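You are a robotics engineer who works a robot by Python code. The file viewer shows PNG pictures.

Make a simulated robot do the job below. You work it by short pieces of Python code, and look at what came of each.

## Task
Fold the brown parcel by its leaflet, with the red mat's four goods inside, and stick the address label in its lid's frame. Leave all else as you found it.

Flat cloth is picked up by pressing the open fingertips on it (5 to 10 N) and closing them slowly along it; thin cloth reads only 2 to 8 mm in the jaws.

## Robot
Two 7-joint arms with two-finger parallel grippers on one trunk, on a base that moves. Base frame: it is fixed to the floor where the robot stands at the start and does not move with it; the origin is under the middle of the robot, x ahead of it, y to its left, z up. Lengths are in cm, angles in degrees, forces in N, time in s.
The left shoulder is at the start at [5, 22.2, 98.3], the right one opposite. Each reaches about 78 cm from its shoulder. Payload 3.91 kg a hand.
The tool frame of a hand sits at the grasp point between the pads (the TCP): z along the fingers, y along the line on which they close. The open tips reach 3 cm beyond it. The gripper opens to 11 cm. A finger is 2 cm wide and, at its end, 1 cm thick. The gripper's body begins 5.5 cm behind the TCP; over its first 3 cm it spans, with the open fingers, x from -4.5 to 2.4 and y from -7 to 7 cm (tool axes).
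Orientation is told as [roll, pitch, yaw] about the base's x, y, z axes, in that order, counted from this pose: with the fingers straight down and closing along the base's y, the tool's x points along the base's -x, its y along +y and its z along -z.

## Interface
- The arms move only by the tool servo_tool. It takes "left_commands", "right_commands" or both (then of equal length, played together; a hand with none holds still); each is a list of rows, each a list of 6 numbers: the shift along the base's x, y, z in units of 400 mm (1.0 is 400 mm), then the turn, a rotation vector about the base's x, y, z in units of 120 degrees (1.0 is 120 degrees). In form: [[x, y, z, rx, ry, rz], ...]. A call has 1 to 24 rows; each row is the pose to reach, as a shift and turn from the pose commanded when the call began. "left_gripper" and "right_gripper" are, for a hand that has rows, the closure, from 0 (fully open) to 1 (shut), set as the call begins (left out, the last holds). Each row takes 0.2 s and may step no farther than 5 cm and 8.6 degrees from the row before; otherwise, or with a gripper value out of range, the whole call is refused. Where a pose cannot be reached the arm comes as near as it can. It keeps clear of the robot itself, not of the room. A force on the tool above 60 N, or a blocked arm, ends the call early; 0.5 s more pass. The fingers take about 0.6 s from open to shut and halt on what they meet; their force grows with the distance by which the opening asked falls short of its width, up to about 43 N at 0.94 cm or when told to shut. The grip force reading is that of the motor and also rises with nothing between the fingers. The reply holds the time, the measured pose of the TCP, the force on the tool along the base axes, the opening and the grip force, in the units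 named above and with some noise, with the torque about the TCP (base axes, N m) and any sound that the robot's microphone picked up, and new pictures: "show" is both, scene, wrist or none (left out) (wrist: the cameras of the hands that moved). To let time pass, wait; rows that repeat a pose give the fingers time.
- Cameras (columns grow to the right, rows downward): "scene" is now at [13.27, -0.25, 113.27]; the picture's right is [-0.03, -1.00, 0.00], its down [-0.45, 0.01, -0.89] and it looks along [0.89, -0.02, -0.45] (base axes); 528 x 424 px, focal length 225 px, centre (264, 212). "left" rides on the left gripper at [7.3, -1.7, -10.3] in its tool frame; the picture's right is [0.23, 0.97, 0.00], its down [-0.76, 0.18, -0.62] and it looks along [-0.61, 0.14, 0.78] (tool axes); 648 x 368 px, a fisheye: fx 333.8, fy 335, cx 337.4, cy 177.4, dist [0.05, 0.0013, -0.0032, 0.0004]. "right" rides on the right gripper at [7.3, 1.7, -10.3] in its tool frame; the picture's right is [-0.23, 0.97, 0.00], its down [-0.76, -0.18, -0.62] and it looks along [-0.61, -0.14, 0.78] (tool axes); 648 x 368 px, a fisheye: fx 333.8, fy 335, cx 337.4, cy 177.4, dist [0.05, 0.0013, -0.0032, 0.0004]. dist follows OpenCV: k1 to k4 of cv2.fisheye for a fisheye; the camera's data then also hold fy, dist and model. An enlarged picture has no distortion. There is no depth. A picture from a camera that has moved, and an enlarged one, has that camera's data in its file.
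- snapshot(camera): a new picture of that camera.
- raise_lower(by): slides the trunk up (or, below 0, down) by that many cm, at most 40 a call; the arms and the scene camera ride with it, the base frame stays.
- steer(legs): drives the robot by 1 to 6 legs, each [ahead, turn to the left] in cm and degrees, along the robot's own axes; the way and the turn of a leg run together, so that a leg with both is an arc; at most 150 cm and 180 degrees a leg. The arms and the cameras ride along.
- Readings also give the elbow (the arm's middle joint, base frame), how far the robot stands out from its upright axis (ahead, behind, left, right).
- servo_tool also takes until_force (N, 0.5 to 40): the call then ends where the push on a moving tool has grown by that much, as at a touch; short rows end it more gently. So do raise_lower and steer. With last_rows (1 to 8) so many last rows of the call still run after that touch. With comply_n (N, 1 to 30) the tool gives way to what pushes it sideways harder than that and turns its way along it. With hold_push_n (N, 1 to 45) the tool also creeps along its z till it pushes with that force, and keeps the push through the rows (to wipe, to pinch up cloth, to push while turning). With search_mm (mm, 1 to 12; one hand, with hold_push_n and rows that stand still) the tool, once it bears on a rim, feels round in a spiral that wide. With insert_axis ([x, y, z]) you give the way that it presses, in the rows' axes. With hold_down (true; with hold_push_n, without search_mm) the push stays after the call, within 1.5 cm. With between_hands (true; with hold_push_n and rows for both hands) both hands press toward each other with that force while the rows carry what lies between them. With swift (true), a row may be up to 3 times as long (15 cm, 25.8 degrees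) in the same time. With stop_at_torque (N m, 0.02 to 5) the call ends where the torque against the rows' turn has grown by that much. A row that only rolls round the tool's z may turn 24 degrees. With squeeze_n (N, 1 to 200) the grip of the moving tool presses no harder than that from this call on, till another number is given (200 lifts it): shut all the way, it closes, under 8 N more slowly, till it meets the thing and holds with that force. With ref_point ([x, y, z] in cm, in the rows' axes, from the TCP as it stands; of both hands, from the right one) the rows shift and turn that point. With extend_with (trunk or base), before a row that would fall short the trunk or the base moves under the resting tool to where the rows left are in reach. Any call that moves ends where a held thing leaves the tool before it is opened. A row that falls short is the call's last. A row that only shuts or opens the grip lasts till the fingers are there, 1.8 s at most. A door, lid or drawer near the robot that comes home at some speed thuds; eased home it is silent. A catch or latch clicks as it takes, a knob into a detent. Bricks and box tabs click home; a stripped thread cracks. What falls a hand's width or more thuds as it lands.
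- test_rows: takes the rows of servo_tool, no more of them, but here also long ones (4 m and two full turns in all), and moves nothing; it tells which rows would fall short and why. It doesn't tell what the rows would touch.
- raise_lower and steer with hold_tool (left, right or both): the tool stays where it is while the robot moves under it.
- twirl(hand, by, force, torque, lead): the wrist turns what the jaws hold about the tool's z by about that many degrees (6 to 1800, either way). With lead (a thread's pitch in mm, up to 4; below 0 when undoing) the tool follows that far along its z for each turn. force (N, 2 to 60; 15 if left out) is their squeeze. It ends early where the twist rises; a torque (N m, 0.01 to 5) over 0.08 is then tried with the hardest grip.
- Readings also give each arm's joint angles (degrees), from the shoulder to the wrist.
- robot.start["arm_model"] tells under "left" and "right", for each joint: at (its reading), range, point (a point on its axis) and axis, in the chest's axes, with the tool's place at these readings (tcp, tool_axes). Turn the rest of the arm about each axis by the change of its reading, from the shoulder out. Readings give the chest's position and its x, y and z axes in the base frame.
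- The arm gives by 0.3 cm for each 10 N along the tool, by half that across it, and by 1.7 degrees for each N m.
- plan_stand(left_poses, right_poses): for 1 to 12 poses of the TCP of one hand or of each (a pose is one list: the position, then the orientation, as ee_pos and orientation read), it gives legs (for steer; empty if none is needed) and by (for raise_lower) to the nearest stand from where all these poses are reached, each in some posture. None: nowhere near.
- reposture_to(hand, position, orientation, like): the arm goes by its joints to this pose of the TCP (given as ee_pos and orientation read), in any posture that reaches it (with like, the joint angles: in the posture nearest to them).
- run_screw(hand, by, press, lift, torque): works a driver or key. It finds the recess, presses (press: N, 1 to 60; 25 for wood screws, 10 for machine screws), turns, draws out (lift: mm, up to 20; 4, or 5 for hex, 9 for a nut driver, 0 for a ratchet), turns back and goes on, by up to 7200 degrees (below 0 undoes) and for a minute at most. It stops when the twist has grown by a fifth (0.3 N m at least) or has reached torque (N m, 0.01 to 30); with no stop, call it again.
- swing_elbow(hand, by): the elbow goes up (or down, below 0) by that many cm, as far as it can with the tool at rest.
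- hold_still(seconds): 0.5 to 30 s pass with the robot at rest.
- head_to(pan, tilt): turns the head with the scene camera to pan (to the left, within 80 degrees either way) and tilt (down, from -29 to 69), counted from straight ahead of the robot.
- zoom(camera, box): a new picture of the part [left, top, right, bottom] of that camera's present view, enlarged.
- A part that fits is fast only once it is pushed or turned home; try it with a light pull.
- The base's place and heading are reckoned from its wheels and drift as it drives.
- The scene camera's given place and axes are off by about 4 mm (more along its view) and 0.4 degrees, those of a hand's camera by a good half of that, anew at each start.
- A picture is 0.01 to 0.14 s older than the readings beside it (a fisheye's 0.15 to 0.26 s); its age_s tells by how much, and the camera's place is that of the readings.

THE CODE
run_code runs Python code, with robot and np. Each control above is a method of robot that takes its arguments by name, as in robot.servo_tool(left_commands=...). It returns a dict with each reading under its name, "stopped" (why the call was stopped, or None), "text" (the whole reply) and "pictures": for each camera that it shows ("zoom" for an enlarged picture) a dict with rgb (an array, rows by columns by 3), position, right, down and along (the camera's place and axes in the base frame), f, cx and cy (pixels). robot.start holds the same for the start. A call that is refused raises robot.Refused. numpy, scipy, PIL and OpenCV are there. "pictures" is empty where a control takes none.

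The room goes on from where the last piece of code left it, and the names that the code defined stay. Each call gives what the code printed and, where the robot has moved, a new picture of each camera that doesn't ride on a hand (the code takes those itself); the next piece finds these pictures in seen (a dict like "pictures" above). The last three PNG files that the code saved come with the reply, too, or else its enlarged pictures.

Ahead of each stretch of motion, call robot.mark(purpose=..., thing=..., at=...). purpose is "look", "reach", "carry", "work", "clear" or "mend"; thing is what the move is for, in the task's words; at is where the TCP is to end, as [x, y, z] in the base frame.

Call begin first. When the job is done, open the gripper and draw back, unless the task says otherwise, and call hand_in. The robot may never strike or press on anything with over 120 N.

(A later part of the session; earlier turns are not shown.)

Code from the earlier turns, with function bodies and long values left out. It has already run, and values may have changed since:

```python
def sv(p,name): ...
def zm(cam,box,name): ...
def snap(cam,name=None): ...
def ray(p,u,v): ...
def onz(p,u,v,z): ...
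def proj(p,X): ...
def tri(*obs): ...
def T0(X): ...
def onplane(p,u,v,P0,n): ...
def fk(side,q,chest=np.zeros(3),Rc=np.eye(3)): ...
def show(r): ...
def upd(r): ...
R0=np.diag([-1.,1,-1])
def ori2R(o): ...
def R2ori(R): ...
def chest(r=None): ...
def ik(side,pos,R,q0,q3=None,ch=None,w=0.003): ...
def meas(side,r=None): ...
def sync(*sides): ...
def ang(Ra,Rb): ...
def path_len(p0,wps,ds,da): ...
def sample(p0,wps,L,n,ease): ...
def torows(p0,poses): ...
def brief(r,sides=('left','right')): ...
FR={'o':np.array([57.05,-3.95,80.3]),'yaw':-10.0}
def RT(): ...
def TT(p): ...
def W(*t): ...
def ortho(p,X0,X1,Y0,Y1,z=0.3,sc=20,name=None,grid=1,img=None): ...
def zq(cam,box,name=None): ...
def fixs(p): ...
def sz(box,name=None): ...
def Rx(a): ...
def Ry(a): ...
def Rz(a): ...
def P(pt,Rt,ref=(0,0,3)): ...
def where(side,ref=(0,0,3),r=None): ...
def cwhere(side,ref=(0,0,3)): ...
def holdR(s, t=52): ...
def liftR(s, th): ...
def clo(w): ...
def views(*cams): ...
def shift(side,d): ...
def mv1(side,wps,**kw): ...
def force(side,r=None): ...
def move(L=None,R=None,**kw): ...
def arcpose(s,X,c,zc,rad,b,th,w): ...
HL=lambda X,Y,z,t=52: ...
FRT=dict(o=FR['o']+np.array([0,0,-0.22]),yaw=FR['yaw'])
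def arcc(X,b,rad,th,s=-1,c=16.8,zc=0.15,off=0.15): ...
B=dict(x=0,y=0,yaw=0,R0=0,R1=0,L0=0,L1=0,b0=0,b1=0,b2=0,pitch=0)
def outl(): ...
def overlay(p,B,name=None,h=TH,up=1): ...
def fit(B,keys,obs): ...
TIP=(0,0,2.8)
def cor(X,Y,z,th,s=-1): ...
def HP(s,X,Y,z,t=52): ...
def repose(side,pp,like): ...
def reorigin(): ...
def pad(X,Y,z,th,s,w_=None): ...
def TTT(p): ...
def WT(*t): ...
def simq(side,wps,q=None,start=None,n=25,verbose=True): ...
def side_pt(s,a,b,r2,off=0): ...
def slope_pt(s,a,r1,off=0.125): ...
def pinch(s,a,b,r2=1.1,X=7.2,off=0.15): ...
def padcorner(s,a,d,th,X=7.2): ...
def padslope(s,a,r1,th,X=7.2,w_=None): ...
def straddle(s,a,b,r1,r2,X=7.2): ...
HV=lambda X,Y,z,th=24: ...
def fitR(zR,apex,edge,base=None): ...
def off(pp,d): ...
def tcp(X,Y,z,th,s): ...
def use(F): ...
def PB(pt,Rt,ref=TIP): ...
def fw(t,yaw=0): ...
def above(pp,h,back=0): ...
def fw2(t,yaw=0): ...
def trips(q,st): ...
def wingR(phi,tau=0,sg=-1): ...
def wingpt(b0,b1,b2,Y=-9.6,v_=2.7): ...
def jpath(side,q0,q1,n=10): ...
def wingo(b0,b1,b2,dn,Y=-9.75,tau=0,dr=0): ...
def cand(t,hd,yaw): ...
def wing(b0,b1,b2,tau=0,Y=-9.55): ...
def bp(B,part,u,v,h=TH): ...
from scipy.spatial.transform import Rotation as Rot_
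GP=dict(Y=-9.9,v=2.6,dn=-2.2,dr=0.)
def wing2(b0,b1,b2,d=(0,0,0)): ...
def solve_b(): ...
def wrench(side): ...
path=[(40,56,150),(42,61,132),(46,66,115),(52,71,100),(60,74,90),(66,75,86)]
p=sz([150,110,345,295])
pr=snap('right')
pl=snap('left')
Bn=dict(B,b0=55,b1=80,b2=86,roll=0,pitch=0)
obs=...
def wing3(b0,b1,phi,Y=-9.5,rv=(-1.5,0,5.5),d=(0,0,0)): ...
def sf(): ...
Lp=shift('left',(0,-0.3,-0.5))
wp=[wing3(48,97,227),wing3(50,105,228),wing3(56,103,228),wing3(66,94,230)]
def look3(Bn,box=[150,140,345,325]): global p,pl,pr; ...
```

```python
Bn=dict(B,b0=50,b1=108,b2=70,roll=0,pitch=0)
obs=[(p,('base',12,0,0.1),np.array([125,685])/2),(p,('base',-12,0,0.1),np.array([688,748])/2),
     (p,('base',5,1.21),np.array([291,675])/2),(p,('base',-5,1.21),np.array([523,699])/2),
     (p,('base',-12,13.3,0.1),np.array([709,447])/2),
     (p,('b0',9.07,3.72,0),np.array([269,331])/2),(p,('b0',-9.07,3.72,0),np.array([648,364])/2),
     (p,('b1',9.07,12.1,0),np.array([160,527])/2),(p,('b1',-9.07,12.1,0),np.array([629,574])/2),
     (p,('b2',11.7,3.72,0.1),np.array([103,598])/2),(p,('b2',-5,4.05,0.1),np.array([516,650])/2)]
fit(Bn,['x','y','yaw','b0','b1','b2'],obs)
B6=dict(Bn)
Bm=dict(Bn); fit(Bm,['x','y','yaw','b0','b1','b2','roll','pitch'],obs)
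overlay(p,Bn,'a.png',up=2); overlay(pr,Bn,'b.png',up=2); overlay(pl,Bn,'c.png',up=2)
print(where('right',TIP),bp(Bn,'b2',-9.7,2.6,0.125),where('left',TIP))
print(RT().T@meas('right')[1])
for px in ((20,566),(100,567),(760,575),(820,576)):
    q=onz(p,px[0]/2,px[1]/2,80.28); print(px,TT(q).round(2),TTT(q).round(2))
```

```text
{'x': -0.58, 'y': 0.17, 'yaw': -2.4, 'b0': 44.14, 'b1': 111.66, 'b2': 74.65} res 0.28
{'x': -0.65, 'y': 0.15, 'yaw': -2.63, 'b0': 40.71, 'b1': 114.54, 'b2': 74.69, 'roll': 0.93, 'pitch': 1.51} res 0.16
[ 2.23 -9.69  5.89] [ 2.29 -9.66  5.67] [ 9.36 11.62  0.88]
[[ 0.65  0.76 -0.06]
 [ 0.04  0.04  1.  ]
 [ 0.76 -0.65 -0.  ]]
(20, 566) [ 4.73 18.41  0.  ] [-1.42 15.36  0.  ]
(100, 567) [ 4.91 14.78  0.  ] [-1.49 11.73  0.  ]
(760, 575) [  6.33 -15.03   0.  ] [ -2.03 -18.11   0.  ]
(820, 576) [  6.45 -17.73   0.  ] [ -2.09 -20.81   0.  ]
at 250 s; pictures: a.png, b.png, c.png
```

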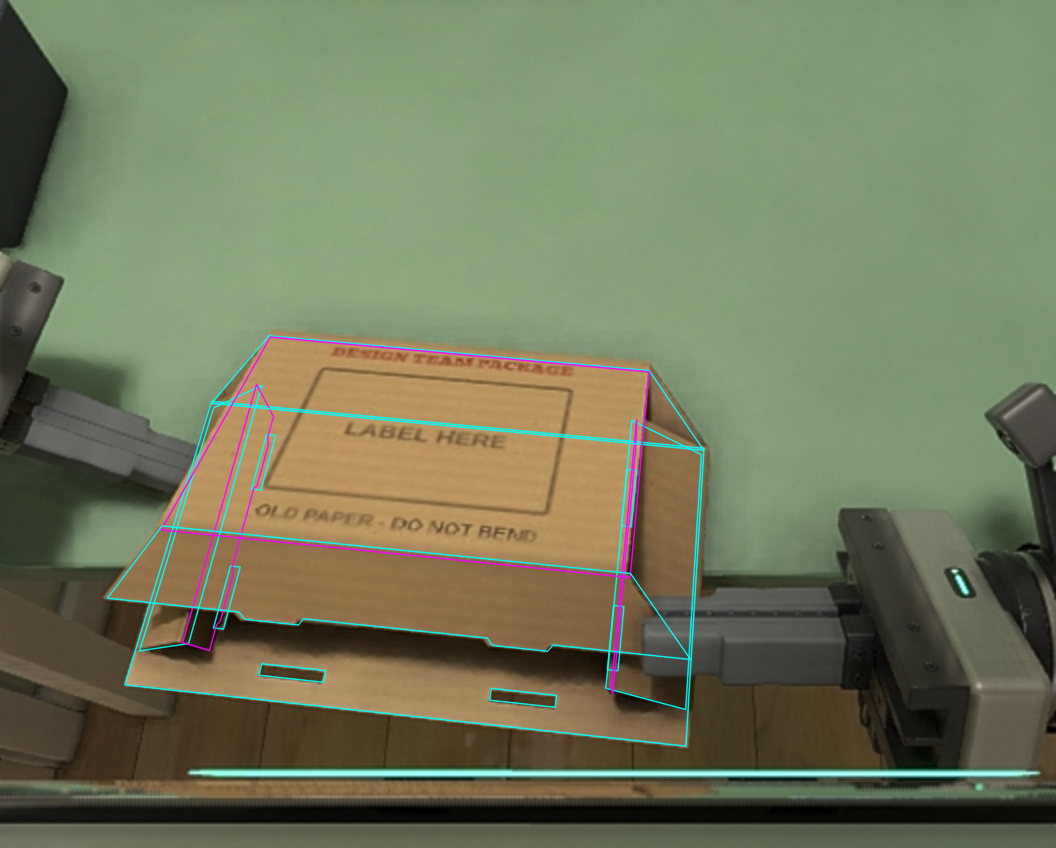

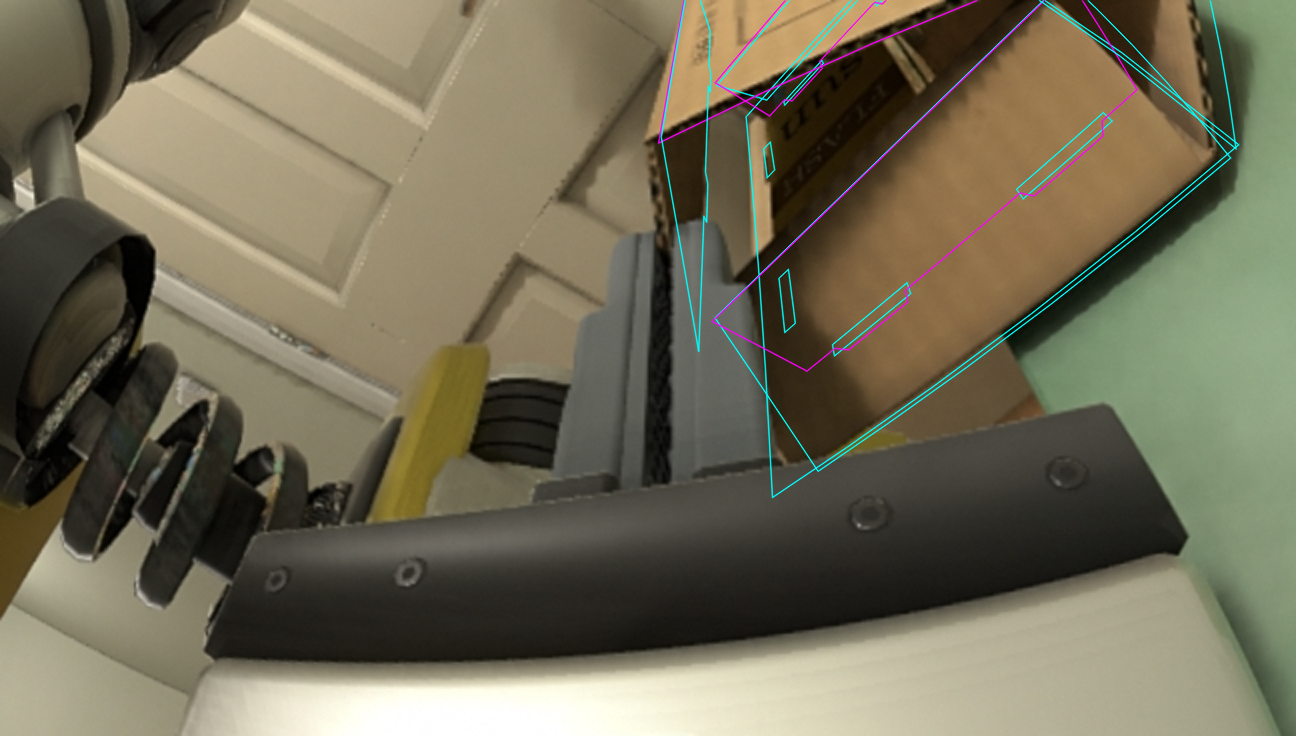

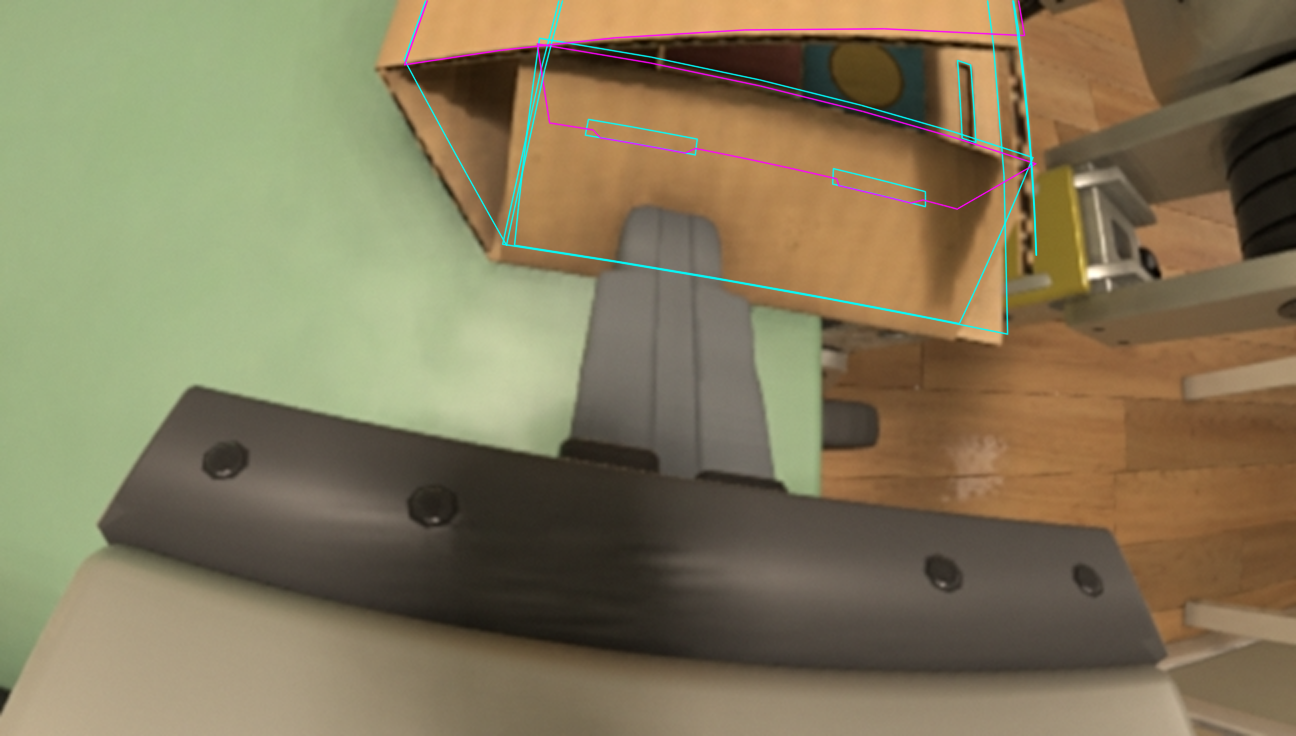

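```python
B.update(x=-0.6,y=0.16,yaw=-2.5); reorigin(); FRB=dict(FR); FR0=dict(FR)
print(FR,TTT(W(0,0,0)),solve_b())
GP.update(dn=-3.5,dr=0.,Y=-9.65)
w_relax=[wing2(38,110,76),wing2(30,110,76)]
L_off=shift('left',(0,2.2,2.6))
L_up=P((10,14,13),cand(35,-10,90),TIP)
# target frame of the parcel
FR1=dict(o=WT(-0.5,-2.5,0),yaw=-10.0)
def inter(t):
    return dict(o=FR0['o']*(1-t)+FR1['o']*t,yaw=FR0['yaw']+(FR1['yaw']-FR0['yaw'])*min(1,t*1.5))
w_push=[]
for t in (0.25,0.5,0.75,1):
    use(inter(t)); w_push.append(wing2(28,116,76))
use(FR1)
RB=Ry(20)@Rz(90)@R0
L_x=[P((13,2,14),Ry(10)@cand(15,0,90),TIP),P((13,-9,12),RB,TIP),P((12.5,-11,8),RB,TIP)]
L_h=P((10.5,-10.9,2.3),RB,TIP)
w_end=wing2(90,68,88)
use(FR0)
move(R=w_relax+w_push+[w_end],test=True)
move(L=[L_off,L_up]+L_x+[L_h],test=True)
simq('left',[L_off,L_up]+L_x+[L_h])
```

```text
{'o': array([48.46, -5.18, 80.28]), 'yaw': np.float64(-16.26221674855288)} [-7.94 -2.5   0.  ] (array([ 45.3, 109.8]), np.float64(74.3), array([ 3.25, -9.72,  5.89]))
every row is in reach
every row is in reach
left q [  86.    6. -111.   83.  -71.   73.  -18.] elbow(T) [10. 12. 34.] outermost [-15.  41.  35.] min z 33.5 handle 11.9 err 0.0 0.0
at 250 s; pictures: scene
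```

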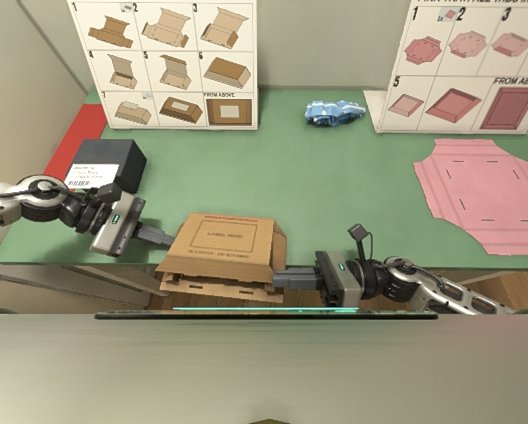

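```python
w_relax=[wing2(38,110,76),wing2(30,110,76)]
robot.mark(purpose='mend',thing="brown parcel (ease the pull on the lid)",at=list(map(float,w_relax[-1][0])))
move(R=w_relax,ds=1.2,hold=1); sf()
```

```text
t 251.8 stopped: None
  right T [  5.21 -12.62   8.66] ori [-88.9, 35.7, 167.3] F [-2.4 -5.7  2. ] M [-0.18, 0.02, -0.07] w 0.19 g 42.6 elb [ -8. -55.  18.] q [-12.  54. -44. 124. -43.  35. -60.]
  >> right joints allow a turn about the tool's z of: [190.0, -130.0]
  >> stops so far: 1, the hardest at 84 N
L [-1.54  2.78 16.2 ] R [-2.4 -5.7  2. ] (array([ 34.8, 104.5]), np.float64(76.4), array([ 5.07, -9.82,  8.62]))
at 252 s; pictures: scene
```

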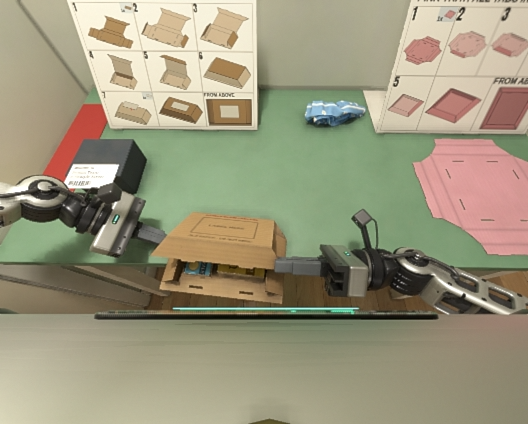

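```python
robot.mark(purpose='clear',thing="brown parcel's left wall",at=list(map(float,L_off[0])))
move(L=L_off,n=3,quiet=True); sf()
w_push=[]
for t in (0.25,0.5,0.75,1):
    use(inter(t)); w_push.append(wing2(30,108,76))
use(FR0)
robot.mark(purpose='mend',thing="brown parcel (slide it back onto the table)",at=list(map(float,w_push[-1][0])))
move(L=[L_up],R=w_push,n=10,hold=2); use(FR1); FRB=dict(FR); sf()
look3(dict(B,b0=30,b1=108,b2=76),[150,100,345,285])
```

```text
L [-0.59  0.24  0.  ] R [-1.3   0.87  1.6 ] (array([ 30.6, 109.3]), np.float64(76.0), array([ 5.15, -9.57,  8.3 ]))
t 255.5 stopped: None
  left T [10.11 15.68 15.43] ori [-0.3, 35.0, 63.5] F [ 0.7 -0.2  0.3] M [0.01, -0.02, -0.03] w 0.0 g 33.3 elb [-12.  42.  36.] q [  89.   85. -101.  129.  -64.   66.  -72.]
  right T [ 14.25 -10.9    8.85] ori [-88.6, 33.9, 173.4] F [-0.  -0.3  0.8] M [-0.14, -0.01, 0.01] w 0.16 g 43.3 elb [ -1. -52.  15.] q [ 10.  47. -48. 109. -44.  47. -46.]
  >> left joints allow a turn about the tool's z of: [100.0, -240.0]
  >> right joints allow a turn about the tool's z of: [290.0, -140.0]
  >> stops so far: 1, the hardest at 84 N
L [ 0.66 -0.29  0.3 ] R [-0.05 -0.31  0.8 ] (array([ 31.4, 106.1]), np.float64(76.5), array([ 5.4 , -9.59,  8.79]))
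at 256 s; pictures: scene, a.png, b.png, c.png
```

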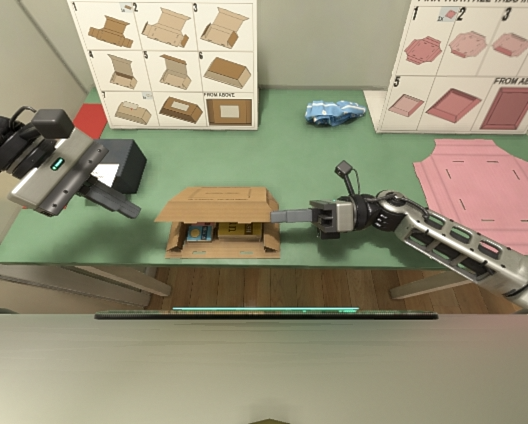

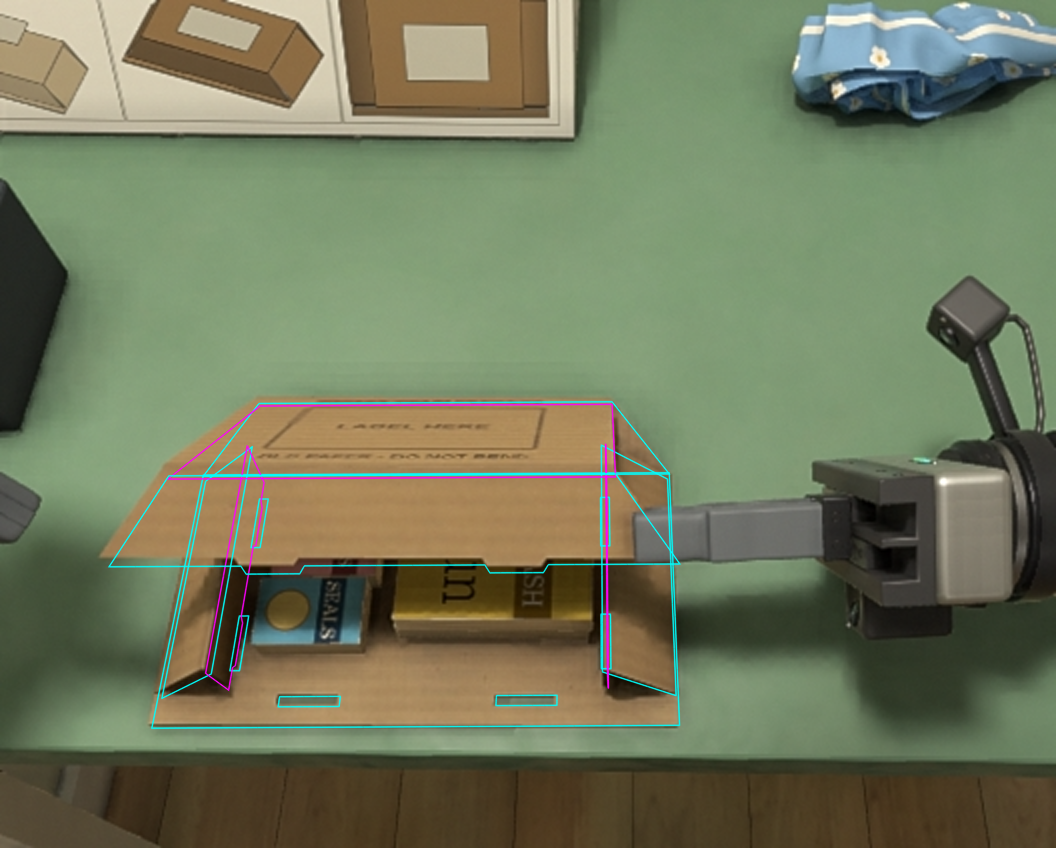

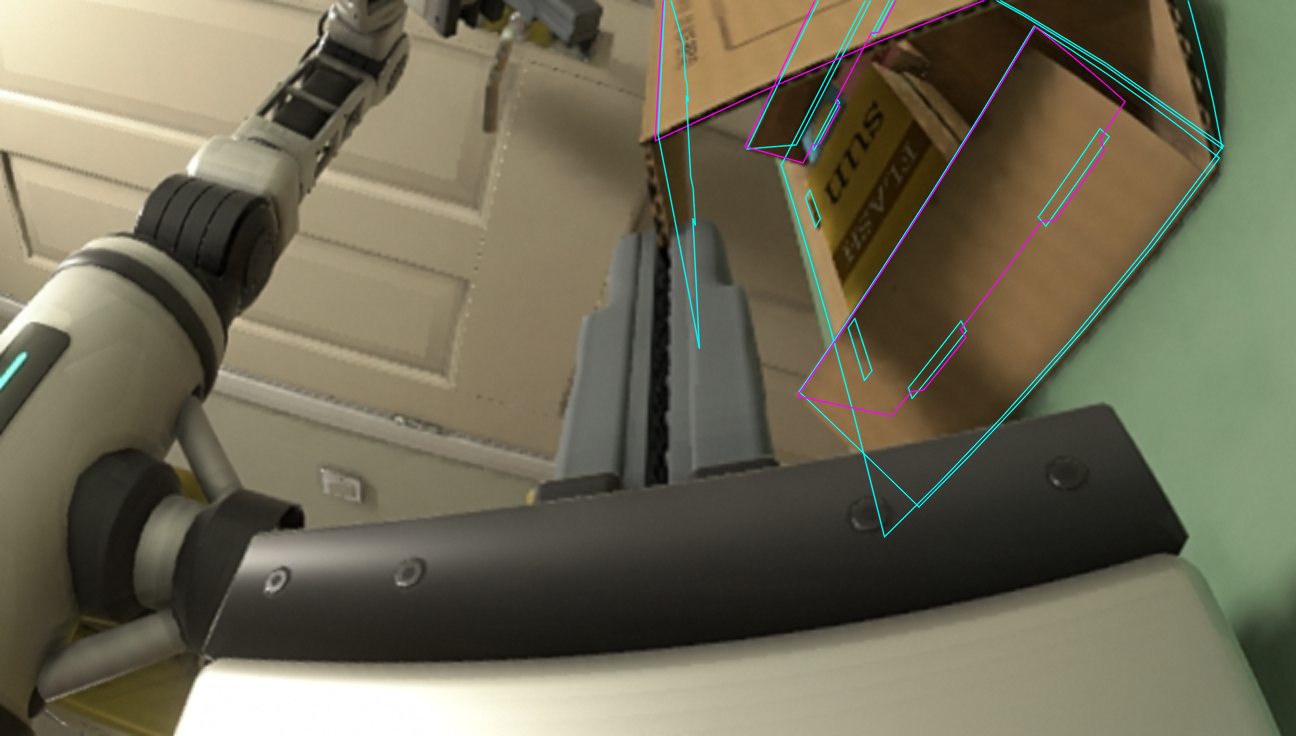

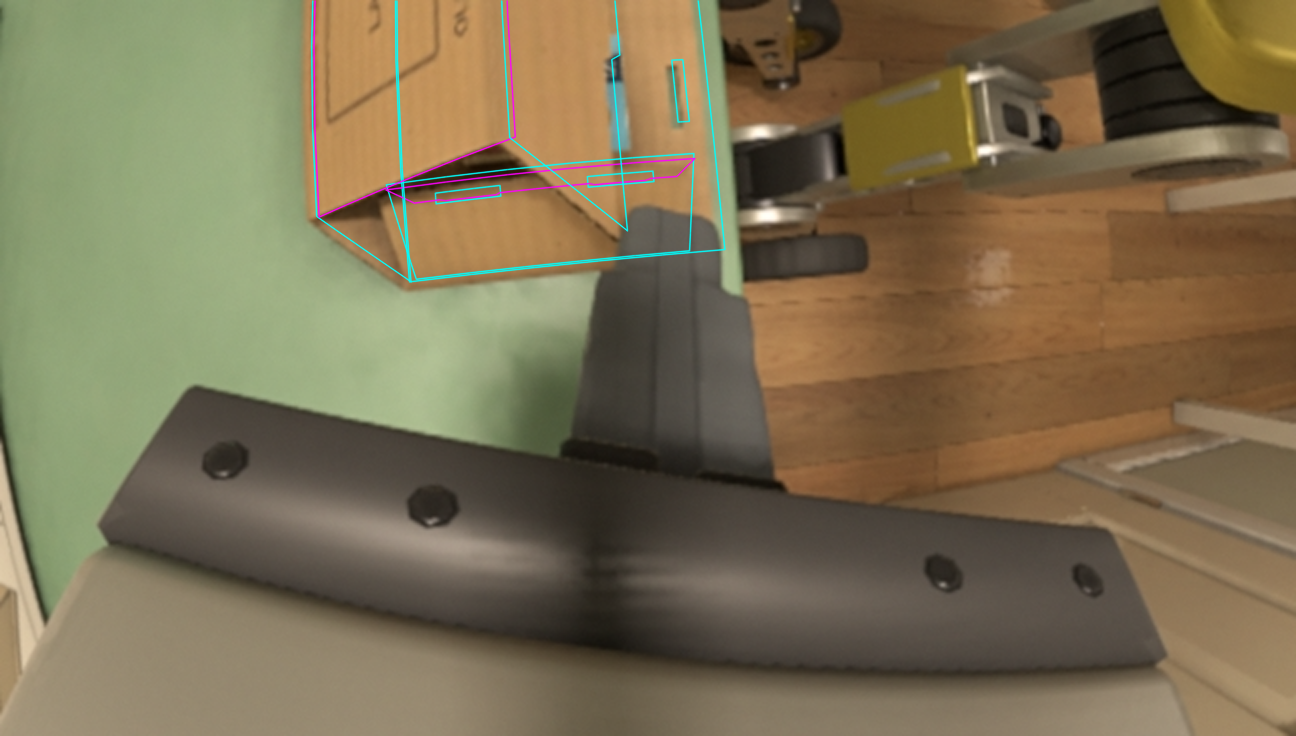

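```python
L_x=[P((12.5,3,12.5),Ry(10)@cand(15,0,90),TIP),P((13.3,-8.5,10.5),RB,TIP),P((12.4,-10.9,7.5),RB,TIP)]
robot.mark(purpose='reach',thing="brown parcel's right wall (hold the floor down)",at=list(map(float,L_h[0])))
move(L=L_x,hold=2); sf()
look3(dict(B,b0=30,b1=108,b2=76),[150,100,345,285])
print(where('left',TIP))
```

```text
t 258.3 stopped: None
  left T [ 13.17 -10.86  10.36] ori [19.7, 0.2, 80.2] F [ 0.6 -1.   0.1] M [-0.01, 0.0, 0.03] w 0.0 g 33.5 elb [11. 15. 36.] q [  90.    7. -106.   83.  -68.   80.  -18.]
  >> left joints allow a turn about the tool's z of: [150.0, -220.0]
  >> stops so far: 1, the hardest at 84 N
L [ 0.58 -1.01  0.1 ] R [-0.89 -0.16  0.2 ] (array([ 31.7, 105.5]), np.float64(76.7), array([ 5.42, -9.62,  8.84]))
[ 12.23 -10.87   7.72]
at 258 s; pictures: scene, a.png, b.png, c.png
```

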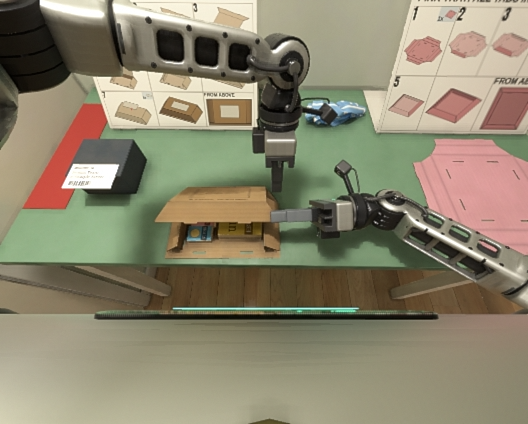

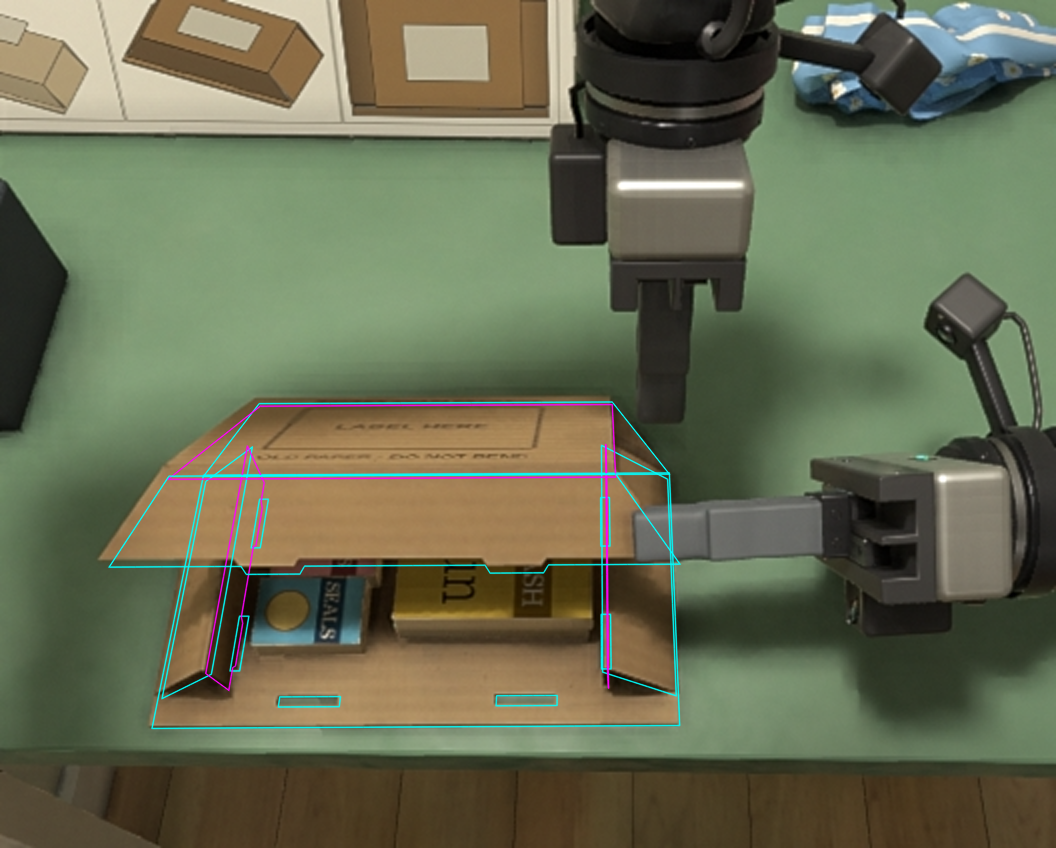

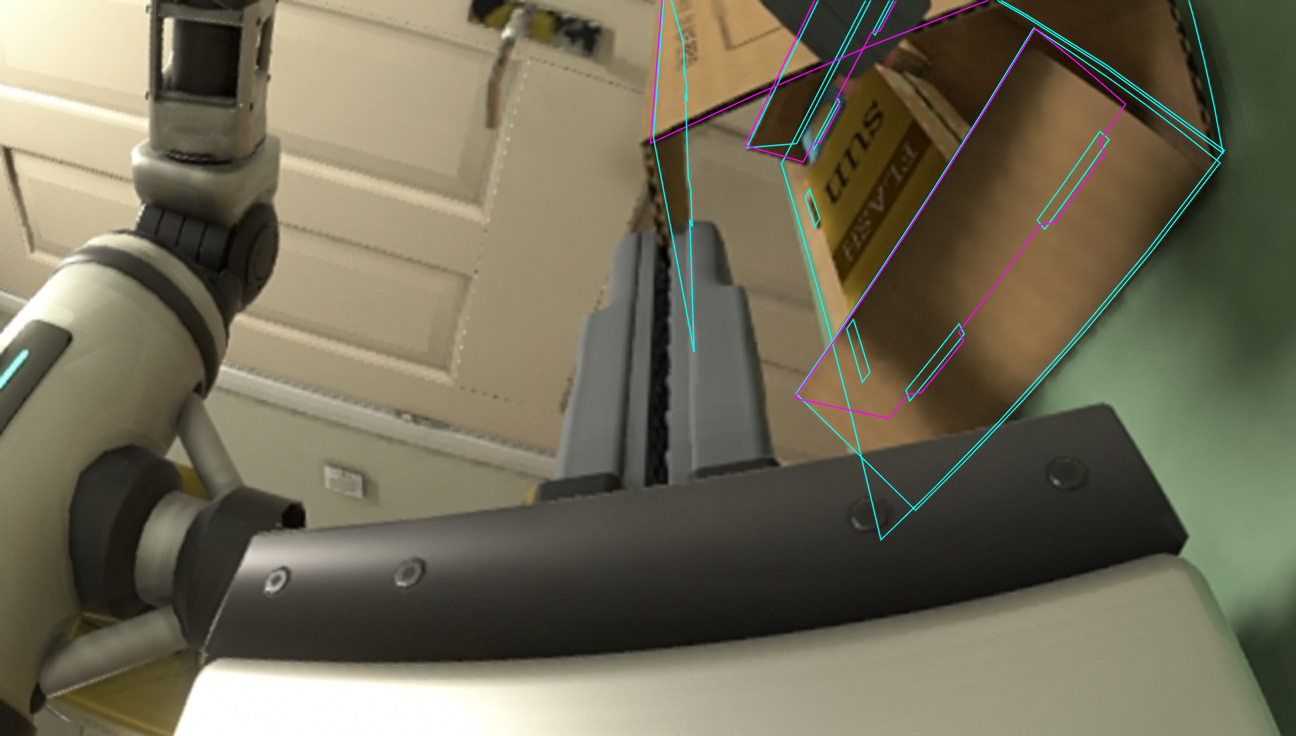

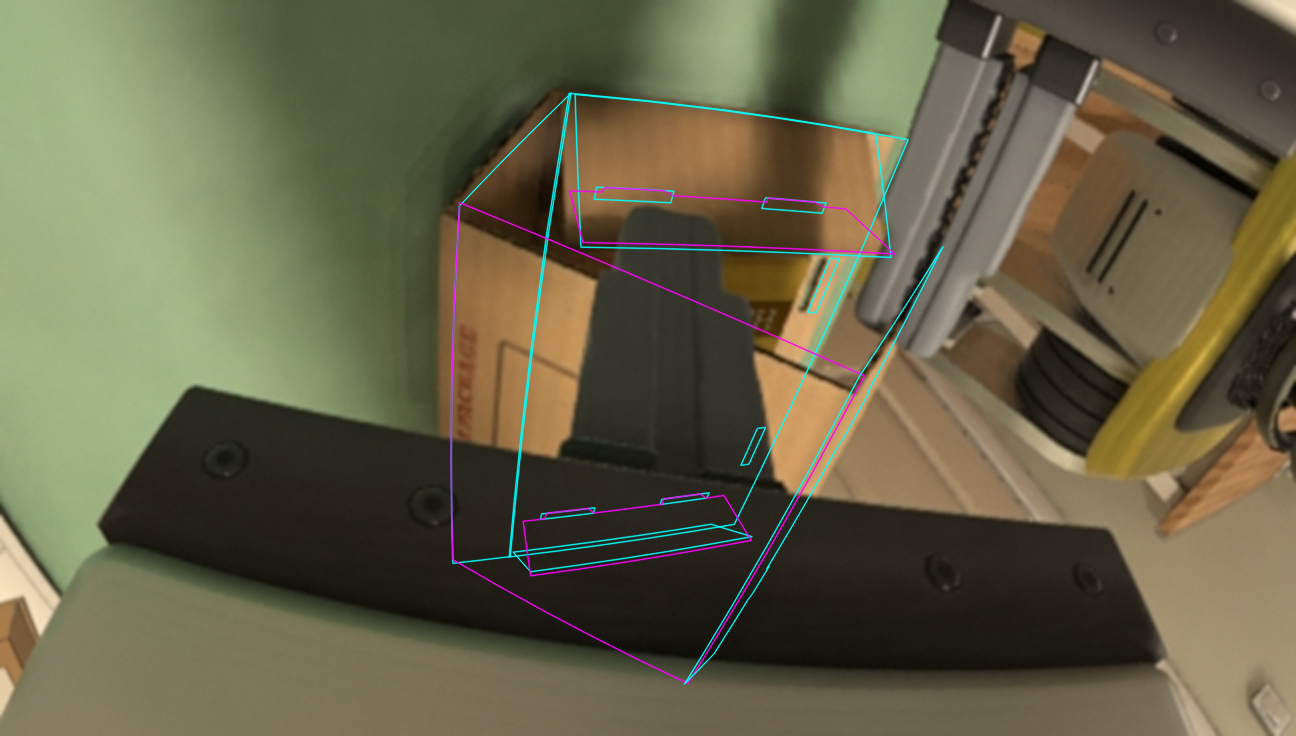

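```python
L_h=P((10.8,-10.9,2.7),RB,TIP); L_h2=P((10.8,-10.65,1.35),RB,TIP)
robot.mark(purpose='work',thing="brown parcel's right wall (hold the floor down)",at=list(map(float,L_h2[0])))
move(L=[L_h,L_h2],n=8,hold=1); sf(); print(where('left',TIP))
look3(dict(B,b0=30,b1=108,b2=76),[150,100,345,285])
```

```text
t 260.4 stopped: None
  left T [ 11.55 -11.06   4.64] ori [19.7, 0.6, 80.2] F [-0.8 -4.8 13. ] M [-0.02, 0.07, 0.0] w 0.0 g 33.2 elb [11. 15. 32.] q [  84.    6. -109.   83.  -73.   74.  -18.]
  >> left joints allow a turn about the tool's z of: [150.0, -210.0]
  >> stops so far: 1, the hardest at 84 N
L [-0.78 -4.81 13.  ] R [ 1.15 -0.2   0.9 ] (array([ 31.6, 105.8]), np.float64(76.5), array([ 5.4 , -9.61,  8.81]))
[ 10.61 -11.09   2.  ]
at 260 s; pictures: scene, a.png, b.png, c.png
```

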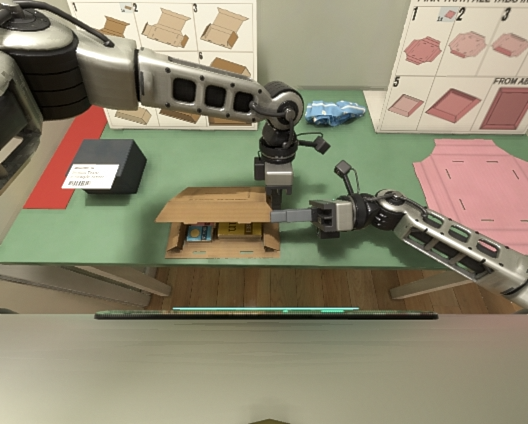

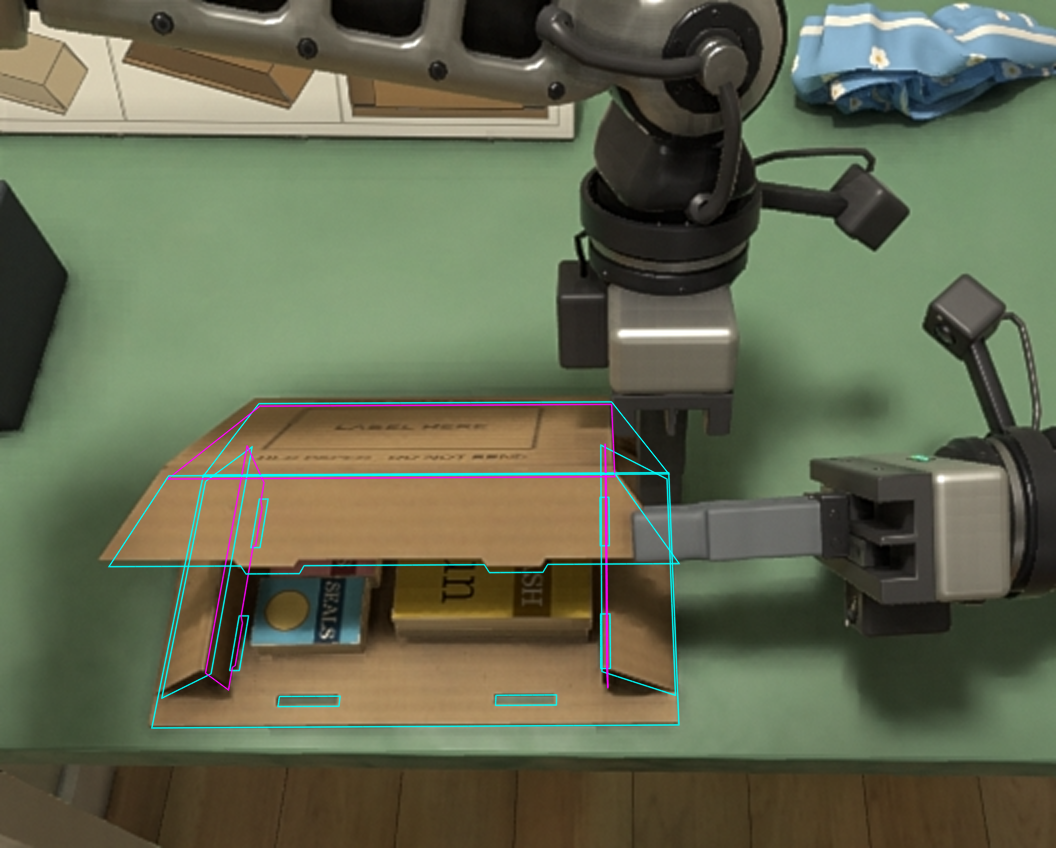

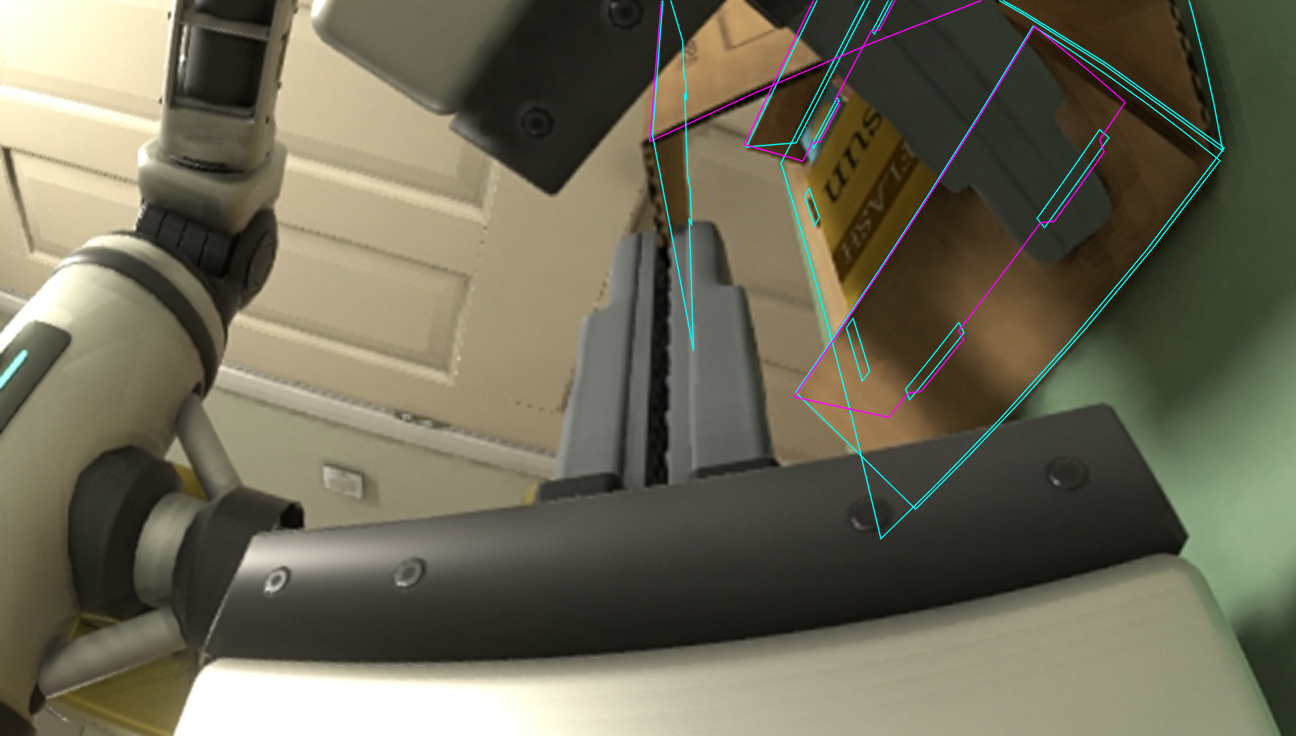

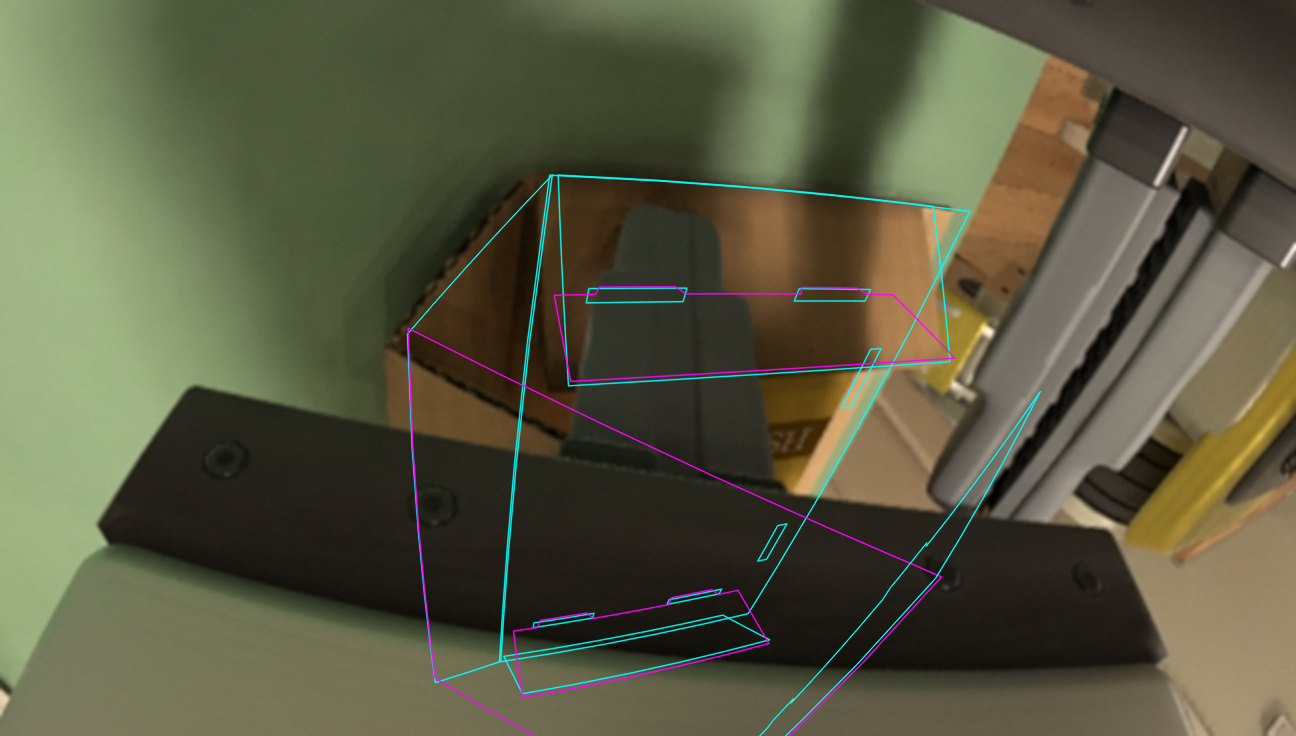

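```python
Lp=shift('left',(0.1,0.25,-0.8))
move(L=Lp,n=2,quiet=True); sf()
dd=(-0.25,0,0)
wp=[wing2(36,109,77),wing2(45,107,79,dd),wing2(60,95,85,dd),wing2(75,81,88,dd),wing2(90,67,89,(-0.5,0,0))]
robot.mark(purpose='work',thing="brown parcel's lid and back wall",at=list(map(float,wp[-1][0])))
move(R=wp,ds=0.8,hold=2); sf(); print(where('left',TIP))
look3(dict(B,b0=88,b1=69,b2=89),[150,100,345,285])
```

```text
L [ -2.35 -10.87  21.5 ] R [ 1.85  2.76 -0.8 ] (array([ 31.8, 105.8]), np.float64(76.4), array([ 5.38, -9.6 ,  8.8 ]))
t 263.8 stopped: None
  right T [  0.91 -12.21   6.3 ] ori [-84.0, 65.0, 177.3] F [ 7.7  5.3 -2.9] M [-0.1, 0.23, 0.37] w 0.17 g 42.9 elb [-19. -51.  14.] q [ -2.  46. -42. 113. -52.  46. -78.]
  >> right joints allow a turn about the tool's z of: [330.0, -100.0]
  >> stops so far: 1, the hardest at 84 N
L [-3.8 -9.  15.6] R [ 7.69  5.32 -2.9 ] (array([93.7, 63.4]), np.float64(88.0), array([ 0.82, -9.41,  6.18]))
[ 10.57 -11.     1.24]
at 264 s; pictures: scene, a.png, b.png, c.png
```

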